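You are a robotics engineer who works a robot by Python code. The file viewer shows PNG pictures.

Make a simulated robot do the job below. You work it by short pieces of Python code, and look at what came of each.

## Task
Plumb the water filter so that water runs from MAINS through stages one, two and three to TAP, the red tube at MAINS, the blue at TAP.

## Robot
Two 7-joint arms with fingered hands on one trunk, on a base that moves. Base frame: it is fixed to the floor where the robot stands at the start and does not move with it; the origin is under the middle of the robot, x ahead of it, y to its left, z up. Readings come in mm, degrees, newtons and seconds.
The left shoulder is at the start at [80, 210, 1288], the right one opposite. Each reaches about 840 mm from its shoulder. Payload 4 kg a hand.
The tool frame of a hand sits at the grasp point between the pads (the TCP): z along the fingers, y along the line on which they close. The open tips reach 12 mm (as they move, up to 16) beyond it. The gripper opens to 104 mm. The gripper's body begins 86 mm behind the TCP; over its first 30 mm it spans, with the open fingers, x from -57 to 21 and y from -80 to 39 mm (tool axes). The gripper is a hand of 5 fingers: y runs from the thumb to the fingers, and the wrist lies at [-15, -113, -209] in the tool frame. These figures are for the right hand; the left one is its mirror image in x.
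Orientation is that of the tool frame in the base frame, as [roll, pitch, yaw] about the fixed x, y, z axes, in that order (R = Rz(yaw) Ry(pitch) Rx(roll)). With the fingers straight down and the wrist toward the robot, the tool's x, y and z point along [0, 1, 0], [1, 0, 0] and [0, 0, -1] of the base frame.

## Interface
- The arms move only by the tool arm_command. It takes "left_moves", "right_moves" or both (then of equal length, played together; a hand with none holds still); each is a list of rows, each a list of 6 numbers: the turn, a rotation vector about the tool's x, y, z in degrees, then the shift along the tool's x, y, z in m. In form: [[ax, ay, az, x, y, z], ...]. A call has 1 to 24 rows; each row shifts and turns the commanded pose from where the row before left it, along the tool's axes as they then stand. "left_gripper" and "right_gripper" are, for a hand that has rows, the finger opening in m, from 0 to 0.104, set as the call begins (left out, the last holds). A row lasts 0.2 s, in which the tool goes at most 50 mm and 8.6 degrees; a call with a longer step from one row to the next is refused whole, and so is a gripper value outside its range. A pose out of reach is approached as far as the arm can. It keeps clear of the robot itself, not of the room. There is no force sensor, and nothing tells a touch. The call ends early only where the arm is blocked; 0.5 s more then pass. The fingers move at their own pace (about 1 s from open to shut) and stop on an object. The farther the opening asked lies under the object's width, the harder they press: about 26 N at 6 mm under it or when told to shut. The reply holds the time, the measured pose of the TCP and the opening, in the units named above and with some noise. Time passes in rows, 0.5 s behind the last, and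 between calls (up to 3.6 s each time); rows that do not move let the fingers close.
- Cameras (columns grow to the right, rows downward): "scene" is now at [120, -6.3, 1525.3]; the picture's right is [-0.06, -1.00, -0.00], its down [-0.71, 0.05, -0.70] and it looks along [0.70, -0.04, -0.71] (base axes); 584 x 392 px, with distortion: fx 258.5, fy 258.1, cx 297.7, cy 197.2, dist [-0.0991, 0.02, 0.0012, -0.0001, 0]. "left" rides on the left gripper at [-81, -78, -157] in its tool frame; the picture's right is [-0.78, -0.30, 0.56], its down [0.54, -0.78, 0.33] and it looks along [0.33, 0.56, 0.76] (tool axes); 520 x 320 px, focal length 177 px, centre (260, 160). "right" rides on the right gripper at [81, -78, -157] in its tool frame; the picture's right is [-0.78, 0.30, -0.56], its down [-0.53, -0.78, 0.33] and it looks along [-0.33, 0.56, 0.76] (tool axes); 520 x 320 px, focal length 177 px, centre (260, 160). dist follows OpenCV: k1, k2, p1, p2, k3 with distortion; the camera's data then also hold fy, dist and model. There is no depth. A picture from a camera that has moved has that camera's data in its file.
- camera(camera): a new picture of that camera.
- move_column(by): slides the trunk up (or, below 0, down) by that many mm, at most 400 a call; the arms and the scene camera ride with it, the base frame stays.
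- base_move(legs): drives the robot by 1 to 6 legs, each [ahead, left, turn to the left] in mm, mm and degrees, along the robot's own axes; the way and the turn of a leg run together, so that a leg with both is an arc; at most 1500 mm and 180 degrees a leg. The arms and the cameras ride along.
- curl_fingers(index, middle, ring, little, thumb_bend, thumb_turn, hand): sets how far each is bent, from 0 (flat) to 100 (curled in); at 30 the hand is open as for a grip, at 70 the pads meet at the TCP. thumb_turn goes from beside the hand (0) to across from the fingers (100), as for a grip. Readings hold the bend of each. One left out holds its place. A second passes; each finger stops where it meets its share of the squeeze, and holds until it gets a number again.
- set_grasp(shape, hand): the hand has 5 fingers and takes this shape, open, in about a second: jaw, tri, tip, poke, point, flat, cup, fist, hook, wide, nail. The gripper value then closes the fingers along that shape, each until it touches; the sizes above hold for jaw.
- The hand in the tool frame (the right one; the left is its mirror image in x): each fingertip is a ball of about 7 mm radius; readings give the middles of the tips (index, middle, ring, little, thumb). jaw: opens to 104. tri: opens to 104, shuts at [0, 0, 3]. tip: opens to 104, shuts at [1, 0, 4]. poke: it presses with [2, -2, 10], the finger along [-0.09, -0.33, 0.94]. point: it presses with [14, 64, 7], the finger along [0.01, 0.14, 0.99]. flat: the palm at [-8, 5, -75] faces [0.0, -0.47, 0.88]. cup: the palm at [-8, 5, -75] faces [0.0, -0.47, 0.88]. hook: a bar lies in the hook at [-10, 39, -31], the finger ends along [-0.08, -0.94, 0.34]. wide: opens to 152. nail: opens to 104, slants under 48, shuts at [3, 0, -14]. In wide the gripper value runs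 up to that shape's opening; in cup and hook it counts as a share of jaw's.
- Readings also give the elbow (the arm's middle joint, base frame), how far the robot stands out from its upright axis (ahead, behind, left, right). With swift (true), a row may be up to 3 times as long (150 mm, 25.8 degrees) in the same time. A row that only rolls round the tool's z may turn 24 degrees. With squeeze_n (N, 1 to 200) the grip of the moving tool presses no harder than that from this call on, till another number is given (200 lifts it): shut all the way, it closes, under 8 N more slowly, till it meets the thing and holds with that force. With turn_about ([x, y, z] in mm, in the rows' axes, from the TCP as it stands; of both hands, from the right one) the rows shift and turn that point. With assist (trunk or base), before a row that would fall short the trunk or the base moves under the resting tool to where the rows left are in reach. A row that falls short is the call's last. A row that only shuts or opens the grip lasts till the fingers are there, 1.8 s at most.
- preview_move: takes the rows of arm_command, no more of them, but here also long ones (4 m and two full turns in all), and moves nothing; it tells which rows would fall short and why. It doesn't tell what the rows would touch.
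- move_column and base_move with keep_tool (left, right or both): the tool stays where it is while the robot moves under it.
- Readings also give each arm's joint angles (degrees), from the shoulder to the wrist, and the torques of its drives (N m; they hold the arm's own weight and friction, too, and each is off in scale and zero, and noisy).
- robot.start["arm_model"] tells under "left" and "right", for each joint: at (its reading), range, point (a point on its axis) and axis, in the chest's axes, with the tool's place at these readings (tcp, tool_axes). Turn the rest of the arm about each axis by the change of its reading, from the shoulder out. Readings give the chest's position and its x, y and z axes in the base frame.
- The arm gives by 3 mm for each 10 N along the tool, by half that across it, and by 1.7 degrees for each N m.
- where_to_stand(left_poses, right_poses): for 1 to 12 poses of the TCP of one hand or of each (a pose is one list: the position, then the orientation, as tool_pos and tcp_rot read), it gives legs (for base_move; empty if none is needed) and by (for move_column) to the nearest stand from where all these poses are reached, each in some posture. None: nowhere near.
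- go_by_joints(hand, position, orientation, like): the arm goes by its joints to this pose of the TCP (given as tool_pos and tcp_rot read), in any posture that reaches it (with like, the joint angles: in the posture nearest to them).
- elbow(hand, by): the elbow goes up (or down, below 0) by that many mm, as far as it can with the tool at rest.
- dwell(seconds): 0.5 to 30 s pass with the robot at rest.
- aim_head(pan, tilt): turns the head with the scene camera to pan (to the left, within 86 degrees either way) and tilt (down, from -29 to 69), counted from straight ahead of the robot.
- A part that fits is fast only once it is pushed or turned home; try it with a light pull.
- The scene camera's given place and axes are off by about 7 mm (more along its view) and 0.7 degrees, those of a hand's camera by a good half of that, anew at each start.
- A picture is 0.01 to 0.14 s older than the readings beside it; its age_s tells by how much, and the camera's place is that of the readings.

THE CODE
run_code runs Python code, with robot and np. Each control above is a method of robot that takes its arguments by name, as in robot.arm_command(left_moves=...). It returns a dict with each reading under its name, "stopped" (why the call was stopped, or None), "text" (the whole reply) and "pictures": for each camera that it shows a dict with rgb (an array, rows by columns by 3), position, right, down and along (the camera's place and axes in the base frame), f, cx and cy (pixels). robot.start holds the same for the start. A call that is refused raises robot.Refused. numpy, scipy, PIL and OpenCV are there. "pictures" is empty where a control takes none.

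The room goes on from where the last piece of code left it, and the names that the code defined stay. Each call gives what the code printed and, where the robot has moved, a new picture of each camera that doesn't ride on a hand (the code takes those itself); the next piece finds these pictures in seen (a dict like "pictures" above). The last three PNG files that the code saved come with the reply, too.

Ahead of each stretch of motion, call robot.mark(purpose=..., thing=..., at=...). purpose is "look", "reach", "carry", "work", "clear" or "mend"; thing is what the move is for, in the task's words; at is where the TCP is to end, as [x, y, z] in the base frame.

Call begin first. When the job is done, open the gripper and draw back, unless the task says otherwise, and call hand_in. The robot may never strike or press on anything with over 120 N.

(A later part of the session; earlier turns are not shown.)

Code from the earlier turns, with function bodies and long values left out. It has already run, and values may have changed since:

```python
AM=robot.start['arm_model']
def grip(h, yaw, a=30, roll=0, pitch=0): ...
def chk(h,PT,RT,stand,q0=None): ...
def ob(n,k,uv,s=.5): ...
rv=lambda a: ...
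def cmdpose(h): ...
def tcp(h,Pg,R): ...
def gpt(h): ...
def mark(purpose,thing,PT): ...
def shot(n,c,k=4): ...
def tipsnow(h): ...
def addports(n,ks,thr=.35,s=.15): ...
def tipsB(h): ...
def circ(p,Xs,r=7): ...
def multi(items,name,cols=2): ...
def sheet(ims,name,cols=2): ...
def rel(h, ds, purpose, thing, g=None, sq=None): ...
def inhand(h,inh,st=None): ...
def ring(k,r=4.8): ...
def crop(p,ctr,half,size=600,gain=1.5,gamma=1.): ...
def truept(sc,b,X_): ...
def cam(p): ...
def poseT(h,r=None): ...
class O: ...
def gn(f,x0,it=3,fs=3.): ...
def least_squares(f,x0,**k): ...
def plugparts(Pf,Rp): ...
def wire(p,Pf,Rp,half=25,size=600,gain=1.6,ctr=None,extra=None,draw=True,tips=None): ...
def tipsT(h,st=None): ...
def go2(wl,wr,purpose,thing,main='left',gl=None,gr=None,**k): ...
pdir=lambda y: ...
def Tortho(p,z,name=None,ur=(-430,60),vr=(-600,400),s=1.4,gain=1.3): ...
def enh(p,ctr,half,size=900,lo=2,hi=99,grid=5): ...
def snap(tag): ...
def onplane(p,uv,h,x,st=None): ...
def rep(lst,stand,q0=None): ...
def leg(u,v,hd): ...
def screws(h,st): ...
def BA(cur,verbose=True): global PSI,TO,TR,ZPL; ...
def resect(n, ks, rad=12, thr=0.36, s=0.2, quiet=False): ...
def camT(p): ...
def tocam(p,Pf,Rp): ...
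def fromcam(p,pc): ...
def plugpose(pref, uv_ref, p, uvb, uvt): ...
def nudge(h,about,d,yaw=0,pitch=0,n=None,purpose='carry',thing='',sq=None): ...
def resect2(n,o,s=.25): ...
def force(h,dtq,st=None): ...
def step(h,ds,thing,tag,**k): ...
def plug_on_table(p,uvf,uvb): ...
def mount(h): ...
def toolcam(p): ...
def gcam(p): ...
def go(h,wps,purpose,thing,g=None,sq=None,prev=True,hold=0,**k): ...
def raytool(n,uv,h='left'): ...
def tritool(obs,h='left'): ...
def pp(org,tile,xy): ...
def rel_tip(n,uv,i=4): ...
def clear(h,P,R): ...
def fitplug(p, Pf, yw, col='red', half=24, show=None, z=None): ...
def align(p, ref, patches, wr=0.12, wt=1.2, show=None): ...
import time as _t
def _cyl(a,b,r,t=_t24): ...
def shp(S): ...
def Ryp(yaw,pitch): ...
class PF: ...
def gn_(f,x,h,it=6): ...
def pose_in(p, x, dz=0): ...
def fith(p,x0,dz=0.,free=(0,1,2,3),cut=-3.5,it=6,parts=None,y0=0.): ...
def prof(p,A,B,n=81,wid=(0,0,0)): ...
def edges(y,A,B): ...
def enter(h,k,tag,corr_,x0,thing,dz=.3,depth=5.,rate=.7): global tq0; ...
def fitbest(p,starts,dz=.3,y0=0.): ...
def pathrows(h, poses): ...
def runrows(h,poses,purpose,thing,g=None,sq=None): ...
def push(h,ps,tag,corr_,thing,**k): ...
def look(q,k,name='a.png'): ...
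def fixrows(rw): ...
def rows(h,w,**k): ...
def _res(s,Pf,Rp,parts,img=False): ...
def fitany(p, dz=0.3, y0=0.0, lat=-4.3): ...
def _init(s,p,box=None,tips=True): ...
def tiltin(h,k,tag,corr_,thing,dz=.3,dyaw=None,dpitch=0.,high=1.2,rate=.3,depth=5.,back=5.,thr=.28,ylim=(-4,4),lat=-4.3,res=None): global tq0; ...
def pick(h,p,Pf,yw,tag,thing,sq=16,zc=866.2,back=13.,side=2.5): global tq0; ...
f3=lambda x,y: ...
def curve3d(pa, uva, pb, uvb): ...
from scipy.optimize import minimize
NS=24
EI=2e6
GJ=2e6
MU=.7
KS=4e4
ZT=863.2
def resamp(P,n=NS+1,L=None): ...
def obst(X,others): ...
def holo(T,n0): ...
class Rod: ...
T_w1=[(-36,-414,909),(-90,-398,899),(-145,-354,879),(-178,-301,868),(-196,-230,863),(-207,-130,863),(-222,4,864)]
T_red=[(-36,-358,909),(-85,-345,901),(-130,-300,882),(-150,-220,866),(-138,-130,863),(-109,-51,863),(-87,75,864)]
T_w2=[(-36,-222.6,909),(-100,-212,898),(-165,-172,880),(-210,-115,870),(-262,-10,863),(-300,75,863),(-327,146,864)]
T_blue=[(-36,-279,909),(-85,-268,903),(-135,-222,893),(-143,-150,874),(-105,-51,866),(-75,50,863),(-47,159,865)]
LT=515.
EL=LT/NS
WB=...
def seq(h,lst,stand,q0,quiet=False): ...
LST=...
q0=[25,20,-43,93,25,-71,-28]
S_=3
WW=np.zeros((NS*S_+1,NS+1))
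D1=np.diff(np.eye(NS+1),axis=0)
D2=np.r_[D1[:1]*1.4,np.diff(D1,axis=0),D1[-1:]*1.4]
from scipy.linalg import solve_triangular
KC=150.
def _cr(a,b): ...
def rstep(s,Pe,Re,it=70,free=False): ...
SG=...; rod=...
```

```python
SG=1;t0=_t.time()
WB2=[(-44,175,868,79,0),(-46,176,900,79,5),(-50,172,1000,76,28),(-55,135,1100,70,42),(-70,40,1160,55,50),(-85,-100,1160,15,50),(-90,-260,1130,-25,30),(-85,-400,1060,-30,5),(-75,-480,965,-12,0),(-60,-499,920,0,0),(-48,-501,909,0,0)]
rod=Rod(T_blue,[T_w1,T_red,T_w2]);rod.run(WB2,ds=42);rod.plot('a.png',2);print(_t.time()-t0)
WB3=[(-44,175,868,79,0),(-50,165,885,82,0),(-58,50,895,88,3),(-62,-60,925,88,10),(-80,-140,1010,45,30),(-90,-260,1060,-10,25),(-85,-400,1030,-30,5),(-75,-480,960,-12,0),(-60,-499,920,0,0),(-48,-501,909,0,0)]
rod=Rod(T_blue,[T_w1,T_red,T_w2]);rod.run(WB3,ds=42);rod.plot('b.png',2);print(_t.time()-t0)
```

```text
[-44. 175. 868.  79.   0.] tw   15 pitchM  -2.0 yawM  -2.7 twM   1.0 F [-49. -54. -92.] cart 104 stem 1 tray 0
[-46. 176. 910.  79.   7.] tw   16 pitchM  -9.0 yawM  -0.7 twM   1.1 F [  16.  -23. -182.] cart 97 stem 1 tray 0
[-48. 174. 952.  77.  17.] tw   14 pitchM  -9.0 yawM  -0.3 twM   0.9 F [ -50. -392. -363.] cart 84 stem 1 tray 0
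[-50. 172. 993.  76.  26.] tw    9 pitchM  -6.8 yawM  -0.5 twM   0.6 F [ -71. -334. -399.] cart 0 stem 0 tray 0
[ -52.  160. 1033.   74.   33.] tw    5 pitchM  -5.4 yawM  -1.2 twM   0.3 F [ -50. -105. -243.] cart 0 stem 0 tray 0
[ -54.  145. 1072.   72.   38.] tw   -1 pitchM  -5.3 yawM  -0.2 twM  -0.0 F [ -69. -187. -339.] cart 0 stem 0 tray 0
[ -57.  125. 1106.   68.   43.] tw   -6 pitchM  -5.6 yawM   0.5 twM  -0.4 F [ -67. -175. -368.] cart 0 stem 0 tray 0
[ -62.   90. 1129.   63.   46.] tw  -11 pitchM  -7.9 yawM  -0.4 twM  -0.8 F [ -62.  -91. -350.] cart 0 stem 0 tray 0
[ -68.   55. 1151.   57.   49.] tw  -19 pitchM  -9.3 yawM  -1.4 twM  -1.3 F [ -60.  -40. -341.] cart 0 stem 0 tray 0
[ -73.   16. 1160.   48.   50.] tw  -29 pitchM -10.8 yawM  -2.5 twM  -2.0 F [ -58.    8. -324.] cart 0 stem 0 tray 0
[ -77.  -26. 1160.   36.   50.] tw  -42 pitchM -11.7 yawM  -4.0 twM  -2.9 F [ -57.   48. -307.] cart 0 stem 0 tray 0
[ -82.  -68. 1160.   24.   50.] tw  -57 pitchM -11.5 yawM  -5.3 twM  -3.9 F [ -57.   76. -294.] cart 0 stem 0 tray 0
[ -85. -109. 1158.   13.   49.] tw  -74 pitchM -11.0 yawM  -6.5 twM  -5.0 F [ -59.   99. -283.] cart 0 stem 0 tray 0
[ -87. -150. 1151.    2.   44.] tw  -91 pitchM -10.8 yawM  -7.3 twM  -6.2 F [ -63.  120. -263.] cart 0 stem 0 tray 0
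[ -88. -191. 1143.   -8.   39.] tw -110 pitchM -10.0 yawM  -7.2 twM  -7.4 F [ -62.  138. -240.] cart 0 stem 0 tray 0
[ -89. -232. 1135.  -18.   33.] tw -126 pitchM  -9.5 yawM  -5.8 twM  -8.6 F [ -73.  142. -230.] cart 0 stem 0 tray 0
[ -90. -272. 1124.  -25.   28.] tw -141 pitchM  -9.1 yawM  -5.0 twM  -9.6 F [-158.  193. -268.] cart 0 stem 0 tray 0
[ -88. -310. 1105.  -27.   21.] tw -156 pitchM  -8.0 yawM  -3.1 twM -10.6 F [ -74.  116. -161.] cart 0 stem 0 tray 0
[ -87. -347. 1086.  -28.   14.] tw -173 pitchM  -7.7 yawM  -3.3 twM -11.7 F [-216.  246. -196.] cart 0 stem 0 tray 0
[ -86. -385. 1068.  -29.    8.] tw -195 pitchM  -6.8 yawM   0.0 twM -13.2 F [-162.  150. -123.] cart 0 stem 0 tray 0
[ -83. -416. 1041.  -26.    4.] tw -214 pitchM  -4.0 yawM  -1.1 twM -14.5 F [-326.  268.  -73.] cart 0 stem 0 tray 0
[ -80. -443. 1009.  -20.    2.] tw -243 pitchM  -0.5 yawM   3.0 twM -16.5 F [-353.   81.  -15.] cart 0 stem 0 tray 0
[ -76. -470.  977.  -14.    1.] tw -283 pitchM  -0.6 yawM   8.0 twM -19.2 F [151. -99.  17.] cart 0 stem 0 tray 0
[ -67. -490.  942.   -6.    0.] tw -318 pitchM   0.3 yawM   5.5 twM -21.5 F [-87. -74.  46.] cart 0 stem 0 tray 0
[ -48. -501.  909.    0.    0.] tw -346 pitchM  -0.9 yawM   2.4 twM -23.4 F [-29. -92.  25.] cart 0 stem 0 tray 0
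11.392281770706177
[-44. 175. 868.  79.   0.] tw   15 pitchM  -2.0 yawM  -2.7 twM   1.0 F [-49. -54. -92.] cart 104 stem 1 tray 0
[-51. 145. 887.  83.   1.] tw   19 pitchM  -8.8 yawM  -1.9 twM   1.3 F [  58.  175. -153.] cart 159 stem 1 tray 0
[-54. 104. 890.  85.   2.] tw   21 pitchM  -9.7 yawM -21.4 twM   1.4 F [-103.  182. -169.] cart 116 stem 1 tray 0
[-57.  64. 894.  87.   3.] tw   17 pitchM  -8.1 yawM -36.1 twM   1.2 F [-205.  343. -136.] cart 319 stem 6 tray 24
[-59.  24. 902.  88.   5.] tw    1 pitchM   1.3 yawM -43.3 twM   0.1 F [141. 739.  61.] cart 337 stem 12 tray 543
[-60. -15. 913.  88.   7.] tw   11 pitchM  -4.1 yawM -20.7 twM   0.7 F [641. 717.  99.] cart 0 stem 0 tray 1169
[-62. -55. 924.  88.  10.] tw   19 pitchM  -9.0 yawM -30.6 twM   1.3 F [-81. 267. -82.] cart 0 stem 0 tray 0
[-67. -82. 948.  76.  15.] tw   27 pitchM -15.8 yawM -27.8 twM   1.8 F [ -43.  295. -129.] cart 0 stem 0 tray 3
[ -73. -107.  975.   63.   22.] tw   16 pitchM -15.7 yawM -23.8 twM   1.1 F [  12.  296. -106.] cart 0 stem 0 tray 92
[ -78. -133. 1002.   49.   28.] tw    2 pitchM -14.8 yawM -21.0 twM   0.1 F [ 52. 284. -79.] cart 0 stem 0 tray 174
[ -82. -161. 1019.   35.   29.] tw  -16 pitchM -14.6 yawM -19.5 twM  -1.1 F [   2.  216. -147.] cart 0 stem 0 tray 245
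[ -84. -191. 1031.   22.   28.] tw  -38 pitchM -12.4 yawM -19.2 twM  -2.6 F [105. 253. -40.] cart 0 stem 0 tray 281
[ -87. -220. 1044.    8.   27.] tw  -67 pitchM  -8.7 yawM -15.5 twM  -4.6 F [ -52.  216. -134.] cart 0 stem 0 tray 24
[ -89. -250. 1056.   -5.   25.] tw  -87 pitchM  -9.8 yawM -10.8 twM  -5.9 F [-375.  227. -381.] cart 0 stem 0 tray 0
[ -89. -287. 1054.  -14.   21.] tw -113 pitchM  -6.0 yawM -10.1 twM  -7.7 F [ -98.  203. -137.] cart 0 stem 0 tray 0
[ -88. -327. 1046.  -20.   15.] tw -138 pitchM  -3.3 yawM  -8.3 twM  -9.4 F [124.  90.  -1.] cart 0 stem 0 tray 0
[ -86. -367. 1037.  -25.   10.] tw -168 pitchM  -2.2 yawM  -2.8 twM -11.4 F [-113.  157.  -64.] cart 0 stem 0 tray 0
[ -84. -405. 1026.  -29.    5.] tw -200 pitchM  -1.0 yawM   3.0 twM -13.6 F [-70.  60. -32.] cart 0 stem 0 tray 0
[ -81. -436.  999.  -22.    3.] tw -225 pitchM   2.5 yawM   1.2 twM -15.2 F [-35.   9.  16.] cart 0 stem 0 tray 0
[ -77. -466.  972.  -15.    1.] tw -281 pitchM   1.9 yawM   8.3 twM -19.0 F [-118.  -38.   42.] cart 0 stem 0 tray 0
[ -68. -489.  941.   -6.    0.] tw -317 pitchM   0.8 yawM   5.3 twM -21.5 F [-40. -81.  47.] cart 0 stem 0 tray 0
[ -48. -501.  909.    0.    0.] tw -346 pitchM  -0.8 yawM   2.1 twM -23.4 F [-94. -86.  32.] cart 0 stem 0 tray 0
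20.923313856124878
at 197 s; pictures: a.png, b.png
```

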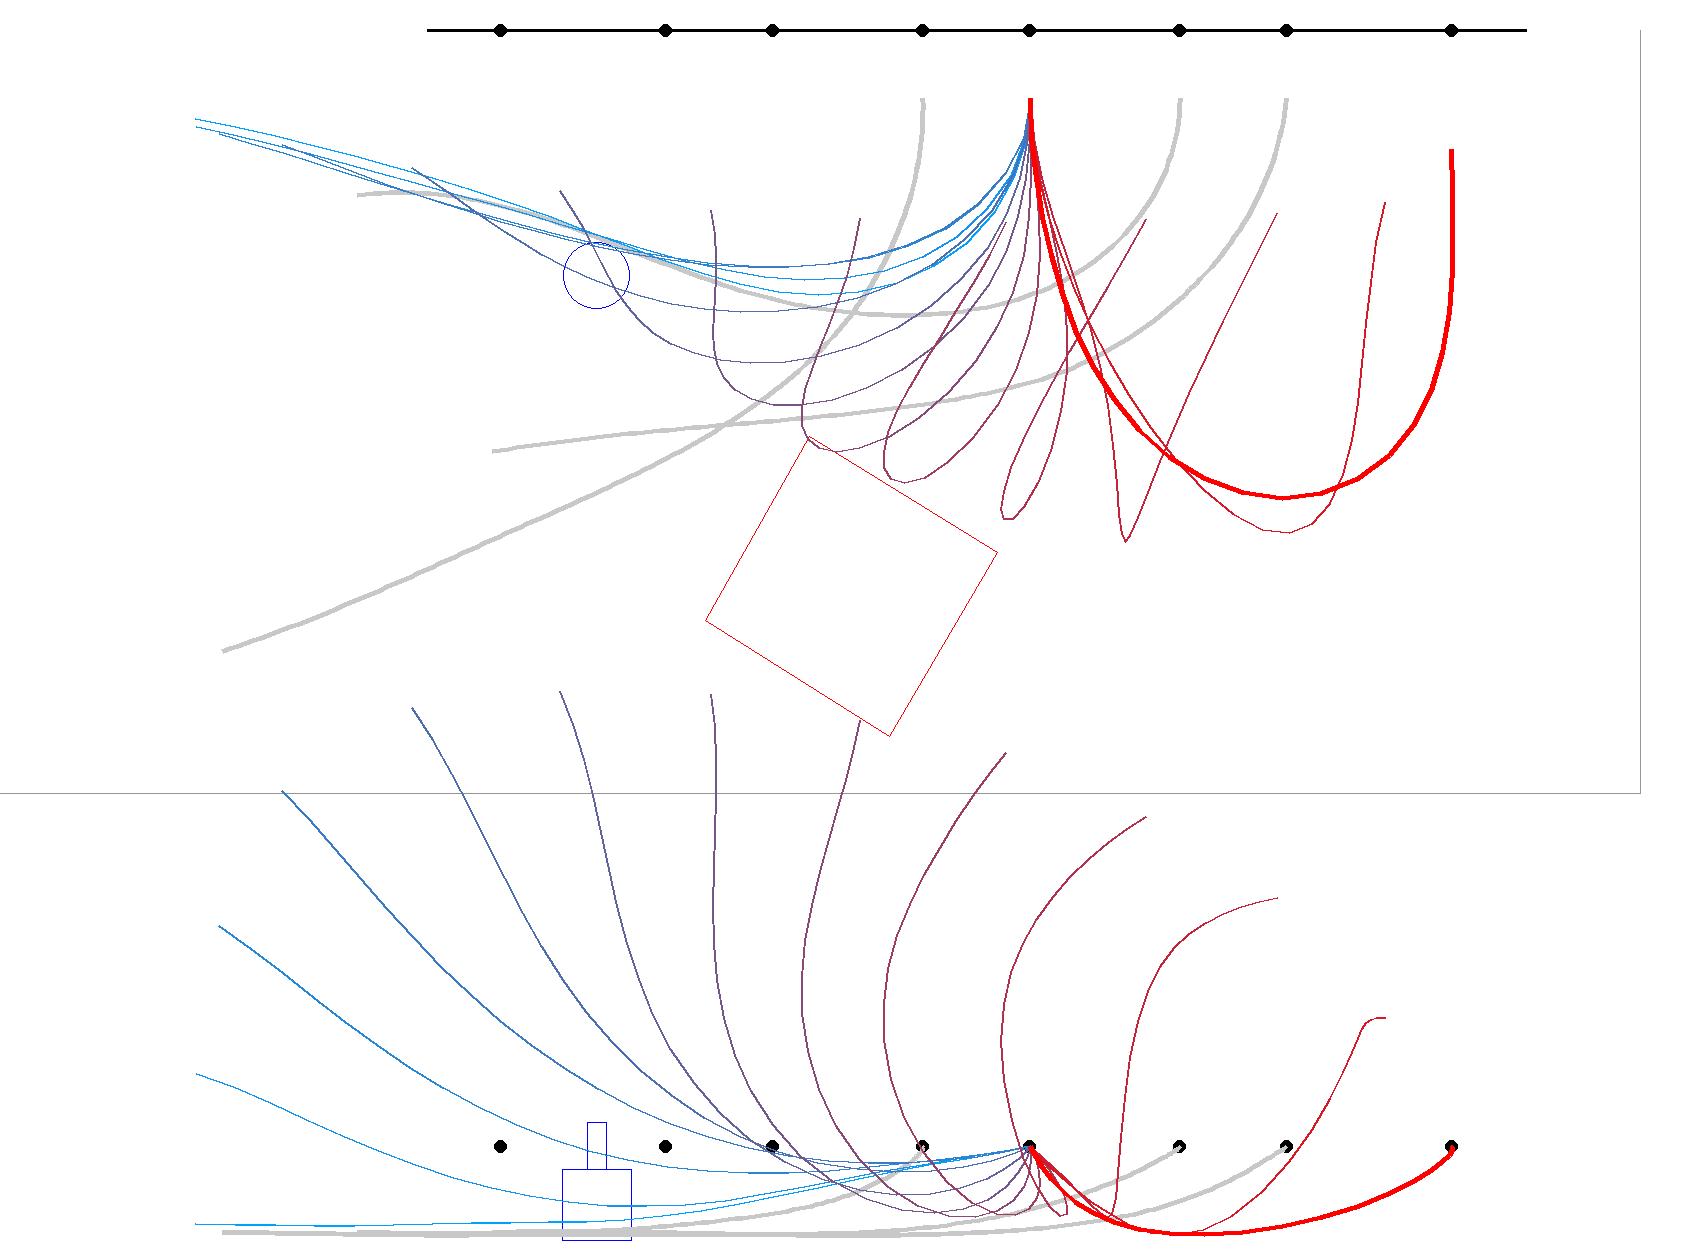

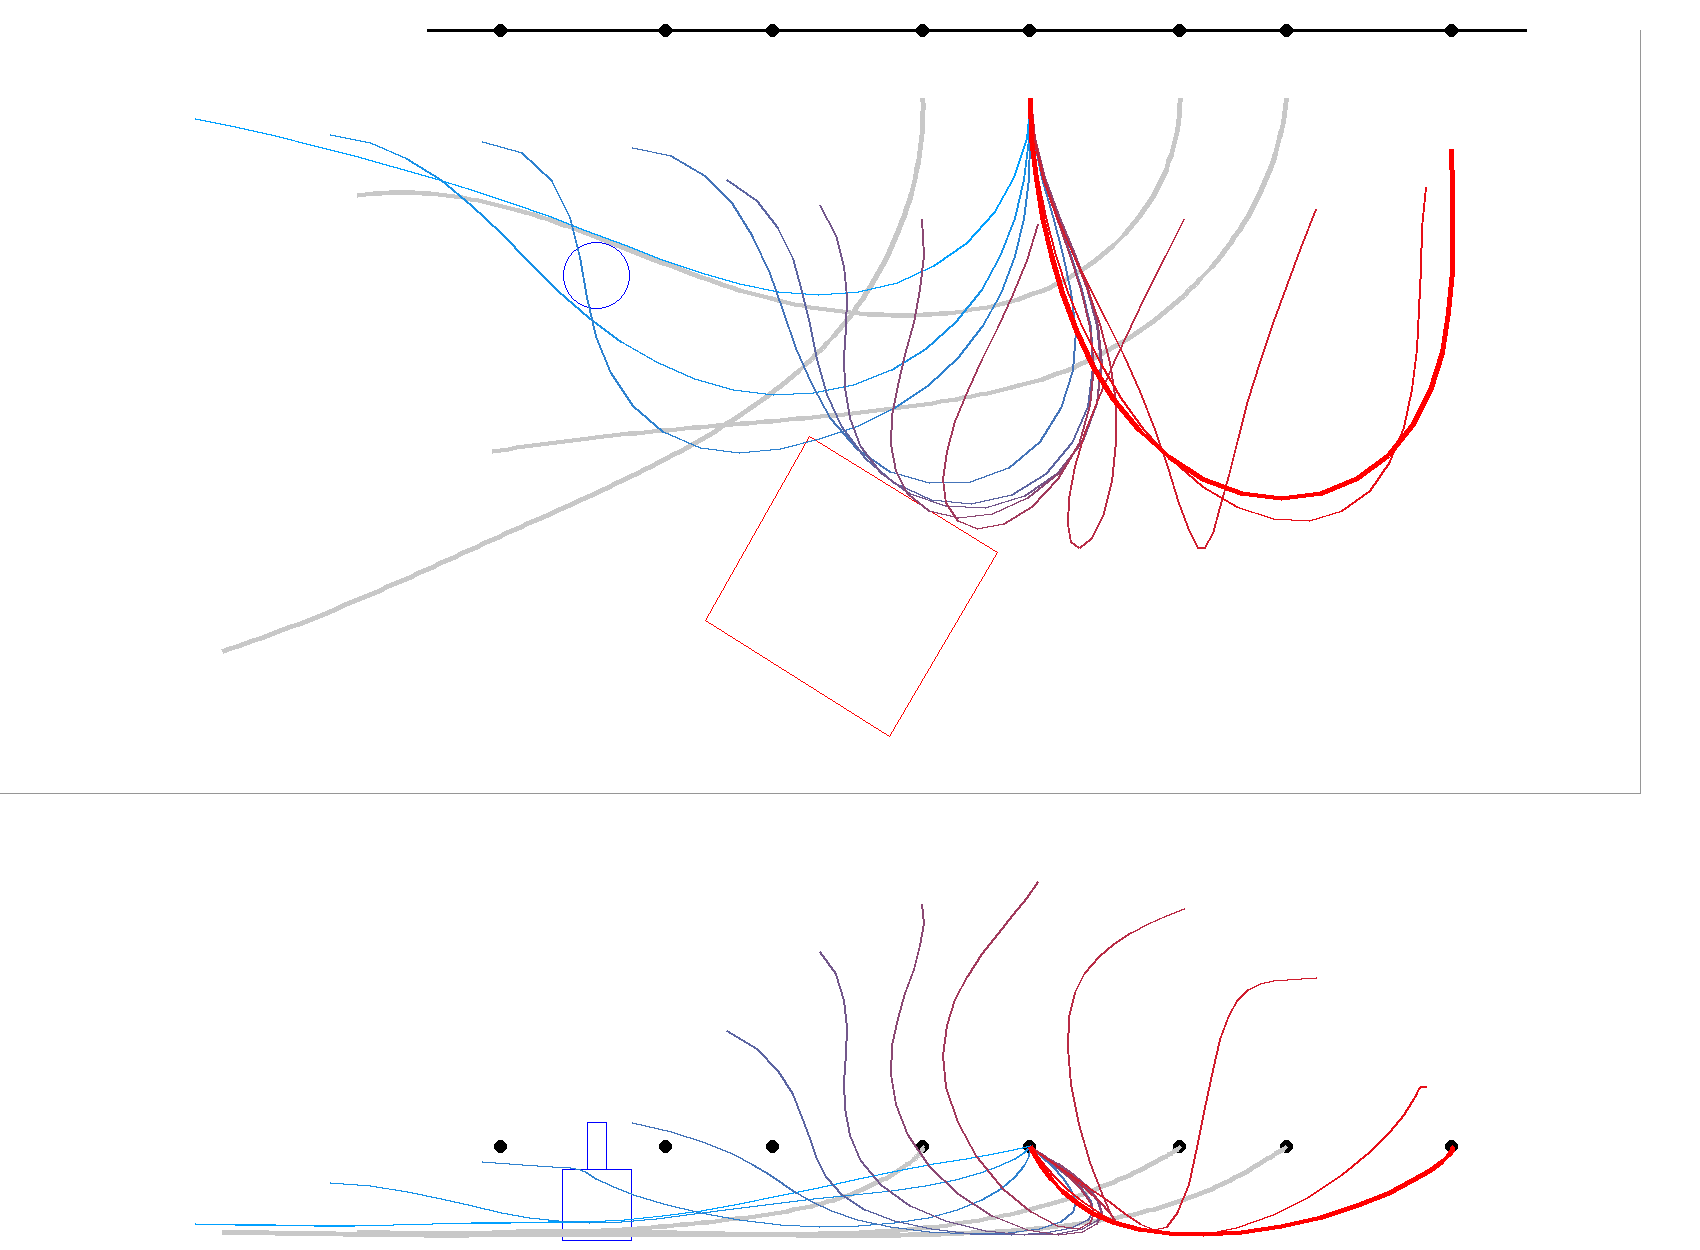

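```python
LT=508.;EL=LT/NS
WR=[(-83,91,868,78,0),(-83,88,880,76,0),(-72,55,890,55,0),(-58,15,900,22,0),(-48,0,909,0,0),(-20,0,909,0,0)]
rod=Rod(T_red,[]);rod.run(WR,ds=14);rod.plot('a.png',3)
LST=[('blueL',(-44,175,864),79,7,0,0)]+[('b',w[:3],w[3],7,0,w[4]*.8) for w in WB2[2:9]]+[('TAP',(-17,-505,906),0,8,11,0),('TAPb',(-14,-505,906),0,22,11,0),('mid',(-100,-200,980),45,7,0,0),('redL',(-83,91,864),78,7,0,0),('MAINS',(-17,-4,906),0,8,0,0),('w1L',(-223,20,864),94,7,0,0),('2in',(-17,-91,906),0,8,0,0),('mid',(-200,20,960),60,7,0,0),('w2L',(-333,161,864),113,7,0,0),('mid',(-200,-60,940),60,7,0,0),('2out',(-17,-148,906),0,8,-4,0)]
print(seq('right',LST,(-703,-70,35,1250),q0))
```

```text
[-83.  91. 868.  78.   0.] tw   20 pitchM  -4.3 yawM   5.2 twM   1.4 F [  92. -115. -121.] cart 191 stem 1 tray 0
[-83.  87. 880.  76.   0.] tw   21 pitchM  -8.3 yawM   5.8 twM   1.4 F [ 119.  138. -147.] cart 180 stem 1 tray 0
[-80.  80. 882.  71.   0.] tw   21 pitchM  -8.9 yawM   8.3 twM   1.4 F [ 150.  177. -144.] cart 186 stem 1 tray 0
[-78.  73. 884.  67.   0.] tw   21 pitchM  -9.5 yawM  11.2 twM   1.4 F [ 195.  192. -142.] cart 219 stem 2 tray 0
[-76.  66. 887.  62.   0.] tw   21 pitchM -10.0 yawM  14.2 twM   1.4 F [ 238.  183. -142.] cart 260 stem 3 tray 0
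[-73.  59. 889.  58.   0.] tw   21 pitchM -10.6 yawM  17.3 twM   1.4 F [ 290.  184. -141.] cart 306 stem 4 tray 0
[-71.  53. 891.  53.   0.] tw   20 pitchM -11.3 yawM  20.6 twM   1.4 F [ 358.  205. -137.] cart 364 stem 5 tray 0
[-69.  48. 892.  49.   0.] tw   20 pitchM -11.8 yawM  24.1 twM   1.4 F [ 416.  189. -136.] cart 424 stem 6 tray 0
[-67.  42. 893.  44.   0.] tw   19 pitchM -12.4 yawM  27.6 twM   1.3 F [ 485.  187. -133.] cart 490 stem 8 tray 0
[-66.  37. 895.  40.   0.] tw   19 pitchM -13.0 yawM  31.0 twM   1.3 F [ 540.  154. -133.] cart 551 stem 10 tray 0
[-64.  31. 896.  35.   0.] tw   18 pitchM -13.7 yawM  34.2 twM   1.3 F [ 607.  139. -132.] cart 616 stem 12 tray 0
[-62.  26. 897.  31.   0.] tw   17 pitchM -14.4 yawM  37.3 twM   1.2 F [ 674.  115. -130.] cart 683 stem 14 tray 0
[-60.  20. 899.  26.   0.] tw   17 pitchM -15.2 yawM  40.4 twM   1.1 F [ 740.   84. -129.] cart 753 stem 16 tray 0
[-58.  15. 900.  22.   0.] tw   17 pitchM  -0.8 yawM  33.1 twM   1.1 F [ 434. -111.   38.] cart 492 stem 17 tray 0
[-56.  12. 902.  18.   0.] tw   15 pitchM  -2.7 yawM  36.5 twM   1.0 F [ 435. -197.    8.] cart 539 stem 19 tray 0
[-54.   9. 904.  13.   0.] tw   13 pitchM  -4.6 yawM  39.2 twM   0.9 F [ 450. -243.  -19.] cart 577 stem 21 tray 0
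[-52.   6. 905.   9.   0.] tw   11 pitchM  -6.3 yawM  41.7 twM   0.8 F [ 451. -290.  -41.] cart 603 stem 22 tray 0
[-50.   3. 907.   4.   0.] tw   10 pitchM  -7.9 yawM  44.0 twM   0.7 F [ 460. -325.  -60.] cart 629 stem 23 tray 0
[-47.   0. 909.   0.   0.] tw    8 pitchM  -9.3 yawM  45.0 twM   0.6 F [ 452. -341.  -77.] cart 628 stem 23 tray 0
[-33.   0. 909.   0.   0.] tw    7 pitchM  -7.8 yawM  36.0 twM   0.5 F [ 164. -315.  -90.] cart 359 stem 13 tray 0
[-20.   0. 909.   0.   0.] tw    5 pitchM  -6.0 yawM  27.4 twM   0.4 F [  81. -187.  -71.] cart 173 stem 6 tray 0
  blueL err 0.0 [  3.  49. -32.  47.  -8. -72.  73.] elb [-329.  -92. 1043.] wr [-163.  157. 1070.] d 534
  b err 0.0 [ 11.  44. -27.  77.  -4. -78.  74.] elb [-337. -125. 1023.] wr [-188.   87. 1175.] d 443
  b err 0.0 [ 14.  45. -22.  93.  -3. -86.  77.] elb [-329. -131. 1027.] wr [-212.   35. 1249.] d 386
  b err 0.0 [  18.   45.  -19.  109.  -11. -100.   82.] elb [-329. -144. 1024.] wr [-257.  -29. 1292.] d 315
  b err 0.0 [   6.   42.   -6.  112.  -50. -112.   88.] elb [-356. -110. 1014.] wr [-272.  -33. 1292.] d 300
  b err 0.0 [   3.   54.   25.   93.  -81. -112.   86.] elb [-327.  -66. 1061.] wr [-151. -106. 1302.] d 383
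  b err 0.0 [  24.   59.   35.   75.  -75. -107.   75.] elb [-276. -140. 1084.] wr [ -76. -274. 1263.] d 451
  b err 0.0 [ 34.  51.  40.  71. -61. -87.  61.] elb [-298. -180. 1048.] wr [ -91. -361. 1171.] d 466
  TAP err 0.0 [ 45.  58.  43.  49. -51. -74.  53.] elb [-275. -227. 1079.] wr [ -61. -433. 1129.] d 530
  TAPb err 0.0 [ 41.  50.  48.  62. -41. -67.  52.] elb [-296. -205. 1050.] wr [-106. -430. 1113.] d 494
  mid err 0.0 [  4.  27.  27. 108. -35. -97.  35.] elb [-422. -129.  974.] wr [-209. -148. 1186.] d 321
  redL err 0.0 [-16.  30.  15.  74. -31. -74.  51.] elb [-438.  -90.  982.] wr [-202.   75. 1070.] d 455
  MAINS err 0.0 [  -3.   61.   16.   30.  -50. -102.  119.] elb [-323.  -37. 1089.] wr [ -61.  109. 1111.] d 569
  w1L err 0.0 [-13.  -1.   6. 110. -18. -76.  40.] elb [-537. -214.  951.] wr [-333.  -28. 1070.] d 310
  2in err 0.0 [   5.   50.   11.   50.  -47. -104.  106.] elb [-334.  -84. 1043.] wr [ -61.   22. 1111.] d 527
  mid err 0.0 [  -9.   21.   -8.  107.  -35. -111.   65.] elb [-452. -137.  964.] wr [-318.   42. 1166.] d 324
  w2L err 0.0 [-18.   7. -19. 102. -21. -80.  50.] elb [-502. -185.  950.] wr [-422.   79. 1070.] d 345
  mid err 0.0 [  -1.    9.   -2.  118.  -32. -103.   57.] elb [-497. -182.  951.] wr [-319.  -38. 1146.] d 277
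  2out err 0.0 [  12.   46.    5.   55.  -46. -105.  102.] elb [-336. -116. 1027.] wr [ -61.  -21. 1103.] d 513
(3, np.float64(0.0), 569)
at 197 s; pictures: a.png
```

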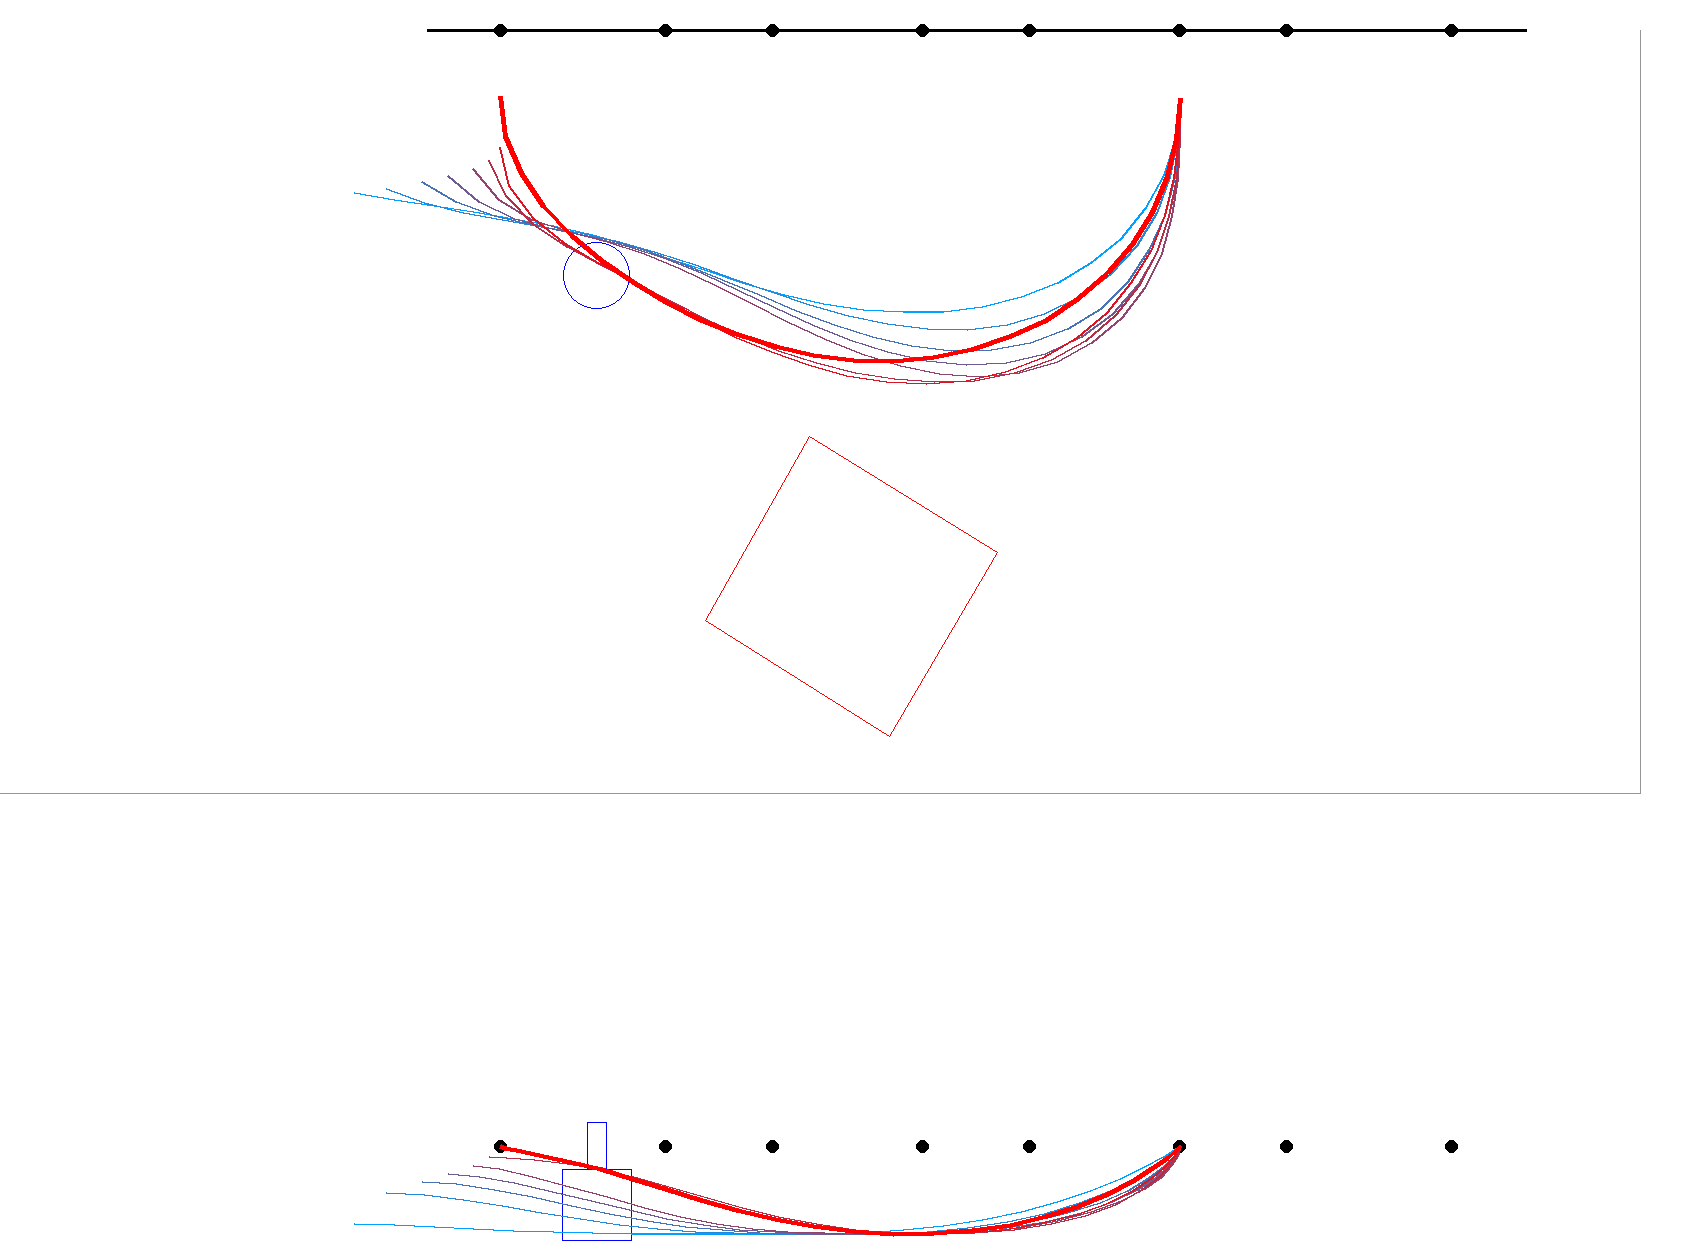

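```python
LT=508.;EL=LT/NS
WR=[(-83,91,868,78,0),(-83,93,900,78,5),(-88,92,985,76,25),(-120,75,1035,62,35),(-150,50,1010,40,28),(-125,20,945,15,10),(-80,3,912,2,0),(-48,0,909,0,0),(-20,0,909,0,0)]
rod=Rod(T_red,[]);rod.run(WR,ds=25);rod.plot('a.png',2);Xred=rod.X.copy()
print('w1');WW1=[(-223,20,868,94,0),(-223,18,890,92,0),(-205,-25,935,65,8),(-150,-80,945,20,8),(-90,-90,915,2,0),(-48,-87,909,0,0),(-20,-87,909,0,0)]
rod=Rod(T_w1,[]);rod.run(WW1,ds=30);rod.plot('b.png',2);Xw1=rod.X.copy()
```

```text
[-83.  91. 868.  78.   0.] tw   20 pitchM  -4.3 yawM   5.2 twM   1.4 F [  92. -115. -121.] cart 191 stem 1 tray 0
[-83.  93. 892.  78.   4.] tw   21 pitchM  -7.9 yawM   3.8 twM   1.4 F [  32. -218. -189.] cart 185 stem 2 tray 0
[-84.  93. 917.  78.   9.] tw   20 pitchM  -9.1 yawM   4.0 twM   1.4 F [  33. -212. -227.] cart 158 stem 3 tray 0
[-85.  93. 941.  77.  15.] tw   19 pitchM  -7.4 yawM   3.9 twM   1.3 F [  11. -247. -237.] cart 123 stem 3 tray 0
[-87.  92. 965.  76.  20.] tw   14 pitchM  -7.8 yawM   1.2 twM   1.0 F [ -47. -263. -297.] cart 0 stem 0 tray 0
[-91.  91. 989.  75.  26.] tw    9 pitchM  -6.0 yawM   2.7 twM   0.6 F [ -39. -272. -309.] cart 0 stem 0 tray 0
[-103.   84. 1009.   69.   30.] tw    2 pitchM  -5.0 yawM   6.1 twM   0.1 F [ -16. -251. -300.] cart 4 stem 0 tray 0
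[-116.   77. 1028.   64.   34.] tw   -7 pitchM  -4.7 yawM   9.8 twM  -0.5 F [   3. -285. -335.] cart 0 stem 0 tray 0
[-127.   69. 1029.   57.   33.] tw  -13 pitchM  -6.3 yawM  13.1 twM  -0.9 F [  18. -269. -332.] cart 0 stem 0 tray 0
[-139.   60. 1020.   48.   31.] tw  -18 pitchM  -9.1 yawM  16.2 twM  -1.2 F [  33. -245. -322.] cart 0 stem 0 tray 0
[-150.   50. 1010.   40.   28.] tw  -23 pitchM -11.7 yawM  19.6 twM  -1.6 F [  51. -235. -314.] cart 0 stem 0 tray 0
[-142.   41.  990.   32.   22.] tw  -22 pitchM -14.8 yawM  20.6 twM  -1.5 F [  49. -198. -297.] cart 0 stem 0 tray 0
[-134.   31.  969.   24.   17.] tw  -21 pitchM -16.7 yawM  21.6 twM  -1.4 F [  47. -165. -274.] cart 0 stem 0 tray 0
[-126.   21.  948.   16.   11.] tw  -18 pitchM -16.7 yawM  22.4 twM  -1.2 F [  47. -127. -239.] cart 0 stem 0 tray 0
[-109.   14.  933.   10.    6.] tw  -14 pitchM -16.2 yawM  21.5 twM  -1.0 F [  45.  -88. -215.] cart 0 stem 0 tray 0
[-90.   7. 919.   5.   2.] tw   -9 pitchM -15.7 yawM  22.0 twM  -0.6 F [  32.  -91. -209.] cart 0 stem 0 tray 0
[-69.   2. 911.   1.   0.] tw   -4 pitchM -15.3 yawM  23.5 twM  -0.3 F [  -2. -135. -216.] cart 0 stem 0 tray 0
[-44.   0. 909.   0.   0.] tw   -2 pitchM -12.2 yawM  20.9 twM  -0.1 F [ -69. -117. -175.] cart 70 stem 2 tray 0
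[-20.   0. 909.   0.   0.] tw    0 pitchM  -5.6 yawM  16.4 twM   0.0 F [-171.  -82.  -91.] cart 215 stem 8 tray 0
w1
[-223.   20.  868.   94.    0.] tw   15 pitchM  -4.3 yawM   2.1 twM   1.0 F [  23.    8. -116.] cart 0 stem 0 tray 0
[-221.   14.  894.   90.    1.] tw   14 pitchM -10.7 yawM   2.8 twM   1.0 F [  10.  136. -162.] cart 0 stem 0 tray 0
[-215.   -1.  910.   80.    4.] tw   13 pitchM -12.1 yawM   7.3 twM   0.9 F [  55.  148. -161.] cart 0 stem 0 tray 142
[-209.  -16.  926.   70.    6.] tw    9 pitchM -15.7 yawM  10.9 twM   0.6 F [ 115.  386. -104.] cart 0 stem 0 tray 247
[-200.  -30.  936.   61.    8.] tw    7 pitchM -14.7 yawM  19.0 twM   0.5 F [ 204.  152. -141.] cart 0 stem 0 tray 356
[-188.  -42.  938.   51.    8.] tw    2 pitchM -11.0 yawM  14.7 twM   0.1 F [145. 155. -92.] cart 0 stem 0 tray 260
[-176.  -54.  940.   41.    8.] tw   -5 pitchM  -8.8 yawM  11.9 twM  -0.3 F [ 75.  86. -99.] cart 0 stem 0 tray 127
[-164.  -66.  942.   32.    8.] tw  -11 pitchM  -8.3 yawM  12.5 twM  -0.8 F [  28.   14. -119.] cart 0 stem 0 tray 9
[-153.  -77.  945.   22.    8.] tw  -14 pitchM -10.6 yawM  16.4 twM  -0.9 F [ 101.   36. -112.] cart 0 stem 0 tray 199
[-130.  -83.  935.   14.    5.] tw  -12 pitchM -10.8 yawM  19.3 twM  -0.8 F [  47.  -62. -143.] cart 0 stem 0 tray 90
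[-104.  -88.  922.    6.    2.] tw   -9 pitchM -11.1 yawM  19.5 twM  -0.6 F [  49.  -56. -138.] cart 0 stem 0 tray 73
[-78. -89. 913.   1.   0.] tw   -6 pitchM -14.9 yawM  17.4 twM  -0.4 F [   0.  -50. -202.] cart 0 stem 0 tray 0
[-49. -87. 909.   0.   0.] tw   -2 pitchM -14.2 yawM  17.0 twM  -0.1 F [ -24.  -65. -203.] cart 0 stem 0 tray 0
[-20. -87. 909.   0.   0.] tw    1 pitchM -14.1 yawM  15.6 twM   0.0 F [ -45.  -68. -208.] cart 0 stem 0 tray 0
at 197 s; pictures: a.png, b.png
```

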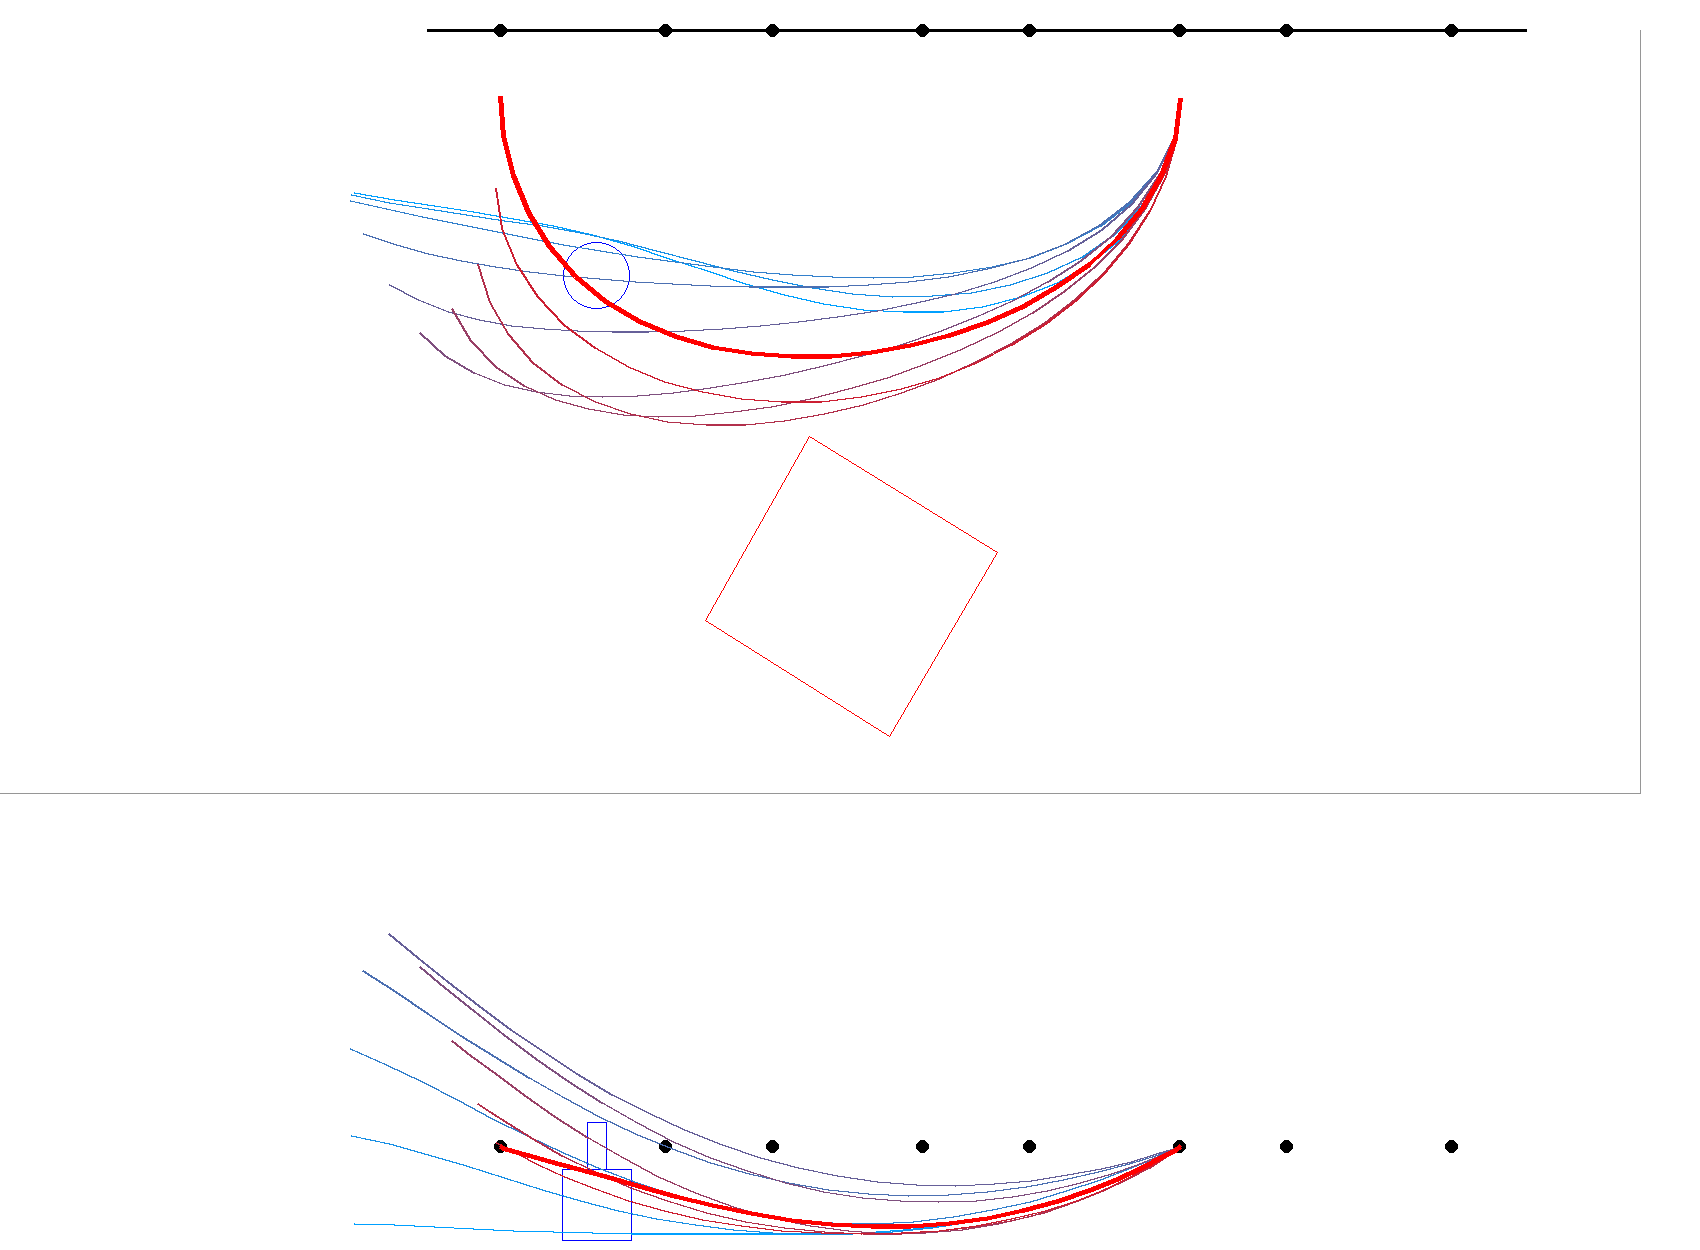

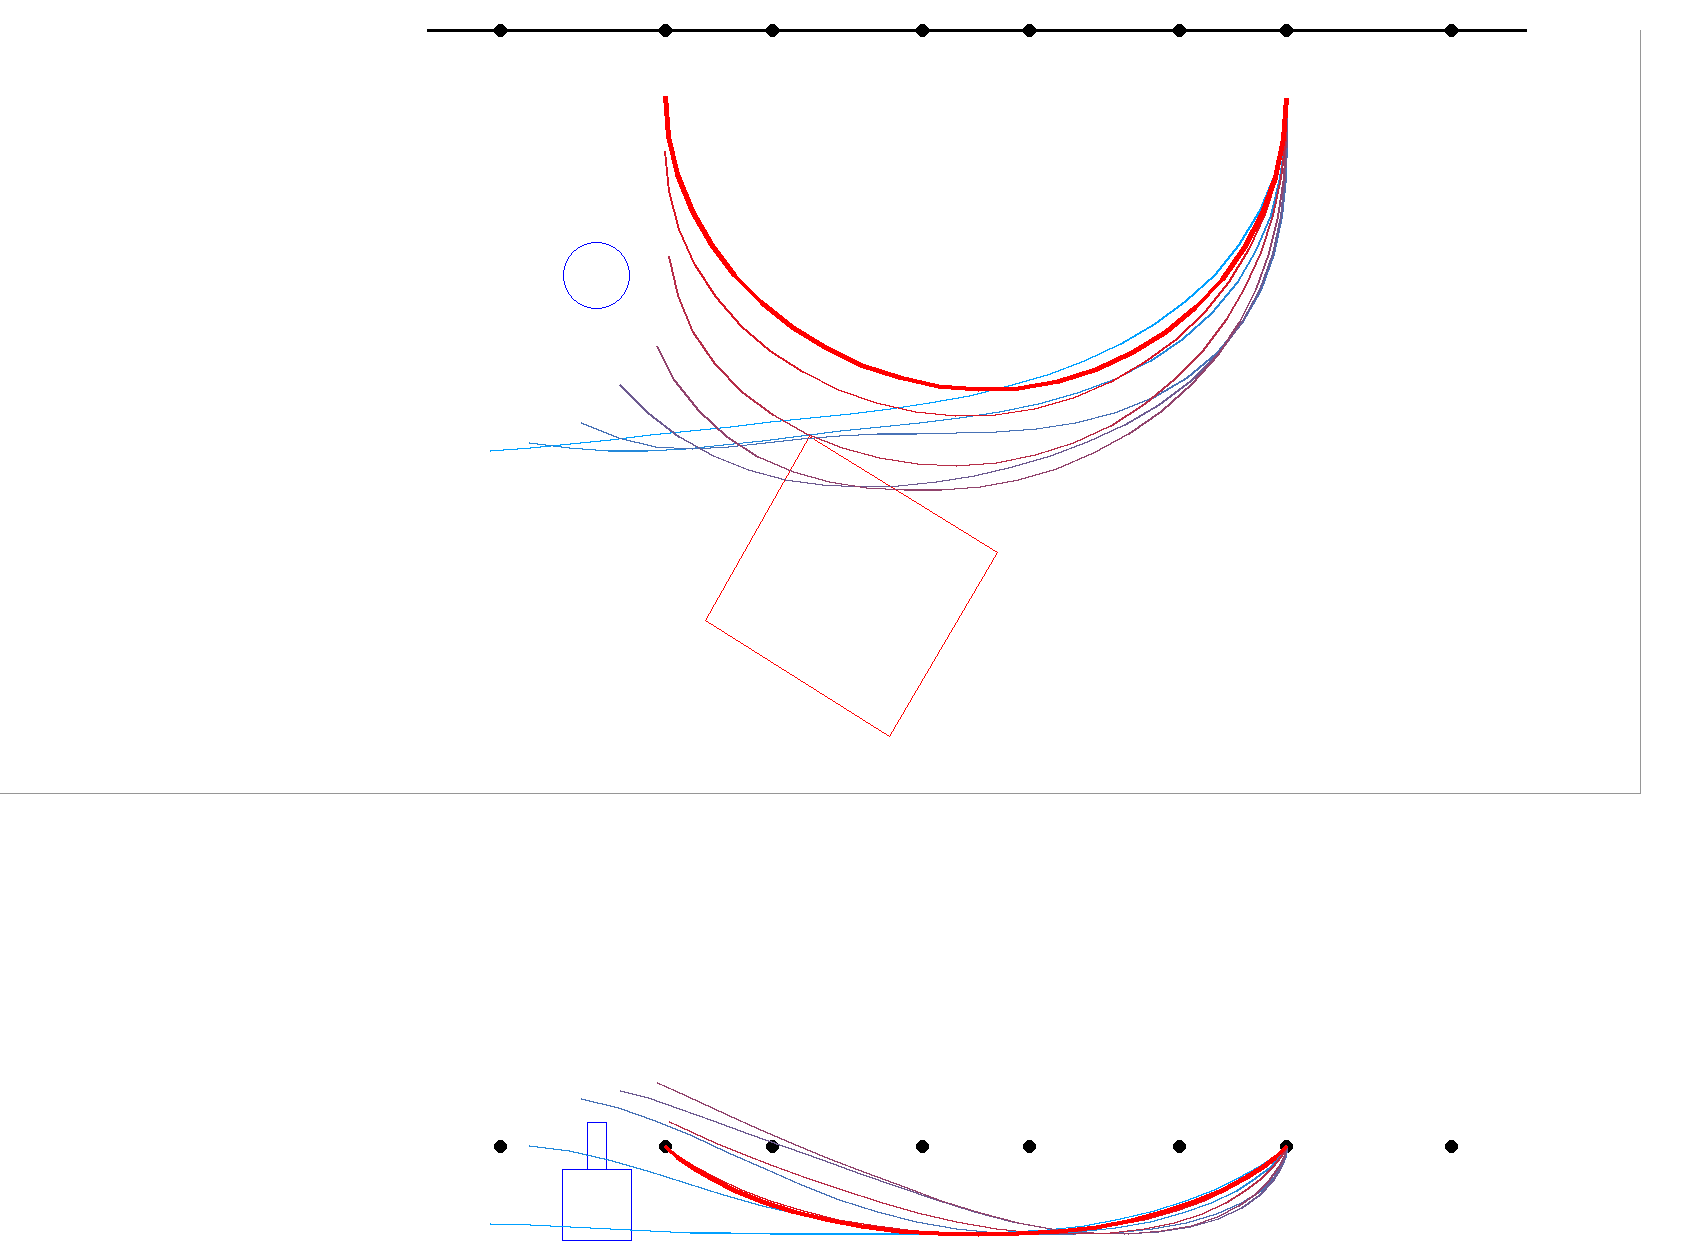

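```python
WW2=[(-333,161,868,113,0),(-332,158,895,112,5),(-290,115,990,98,28),(-210,30,1050,70,38),(-140,-70,1040,30,30),(-100,-135,970,5,12),(-75,-143,920,0,0),(-48,-143.5,909,0,0),(-20,-143.5,909,0,0)]
rod=Rod(T_w2,[Xred,Xw1]);rod.run(WW2,ds=36);rod.plot('a.png',2)
```

```text
[-333.  161.  868.  113.    0.] tw   12 pitchM  -4.2 yawM  -2.3 twM   0.8 F [ -30.  -71. -118.] cart 0 stem 0 tray 0
[-329.  155.  902.  111.    7.] tw   12 pitchM  -9.2 yawM  -0.6 twM   0.8 F [ -70.  160. -148.] cart 0 stem 0 tray 0
[-315.  141.  933.  106.   14.] tw   11 pitchM -11.1 yawM  -1.9 twM   0.8 F [ -85.  196. -136.] cart 0 stem 0 tray 0
[-302.  127.  963.  102.   21.] tw    9 pitchM -12.8 yawM  -2.9 twM   0.6 F [ -90.  216. -119.] cart 0 stem 0 tray 0
[-288.  112.  992.   97.   28.] tw    4 pitchM -13.6 yawM  -3.8 twM   0.3 F [ -82.  174. -131.] cart 0 stem 0 tray 0
[-266.   89. 1008.   89.   31.] tw   -2 pitchM -16.0 yawM  -7.8 twM  -0.1 F [-95. 288. -53.] cart 0 stem 0 tray 74
[-244.   66. 1025.   82.   34.] tw  -11 pitchM -17.8 yawM -12.5 twM  -0.8 F [-89. 348.  13.] cart 0 stem 0 tray 113
[-222.   43. 1041.   74.   37.] tw  -21 pitchM -17.9 yawM -15.2 twM  -1.4 F [-73. 337.  28.] cart 0 stem 0 tray 137
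[-201.   17. 1049.   65.   37.] tw  -34 pitchM -17.2 yawM -19.3 twM  -2.3 F [-51. 349.  65.] cart 0 stem 0 tray 144
[-180.  -13. 1046.   53.   35.] tw  -53 pitchM -14.0 yawM -24.6 twM  -3.7 F [-22. 363. 114.] cart 0 stem 0 tray 147
[-160.  -42. 1043.   41.   32.] tw  -70 pitchM -10.4 yawM -27.1 twM  -4.8 F [  6. 349. 127.] cart 0 stem 0 tray 169
[-139.  -71. 1039.   30.   30.] tw  -83 pitchM  -7.0 yawM -27.8 twM  -5.7 F [ 24. 324. 119.] cart 0 stem 0 tray 209
[-125.  -94. 1015.   21.   23.] tw  -94 pitchM  -2.0 yawM -30.5 twM  -6.5 F [ 72. 333. 154.] cart 0 stem 0 tray 258
[-112. -116.  990.   12.   17.] tw  -97 pitchM   1.4 yawM -32.1 twM  -6.7 F [129. 342. 160.] cart 0 stem 0 tray 322
[ -97. -136.  965.    4.   11.] tw  -89 pitchM   2.3 yawM -33.7 twM  -6.1 F [189. 347. 130.] cart 0 stem 0 tray 376
[ -81. -141.  933.    1.    3.] tw  -62 pitchM  -0.9 yawM -36.4 twM  -4.2 F [257. 368.  44.] cart 0 stem 0 tray 482
[ -55. -143.  912.    0.    0.] tw  -26 pitchM  -6.5 yawM -35.8 twM  -1.8 F [268. 351. -67.] cart 0 stem 0 tray 629
[ -20. -144.  909.    0.    0.] tw  -18 pitchM  -4.9 yawM -30.2 twM  -1.2 F [164. 306. -66.] cart 0 stem 0 tray 634
at 197 s; pictures: a.png
```

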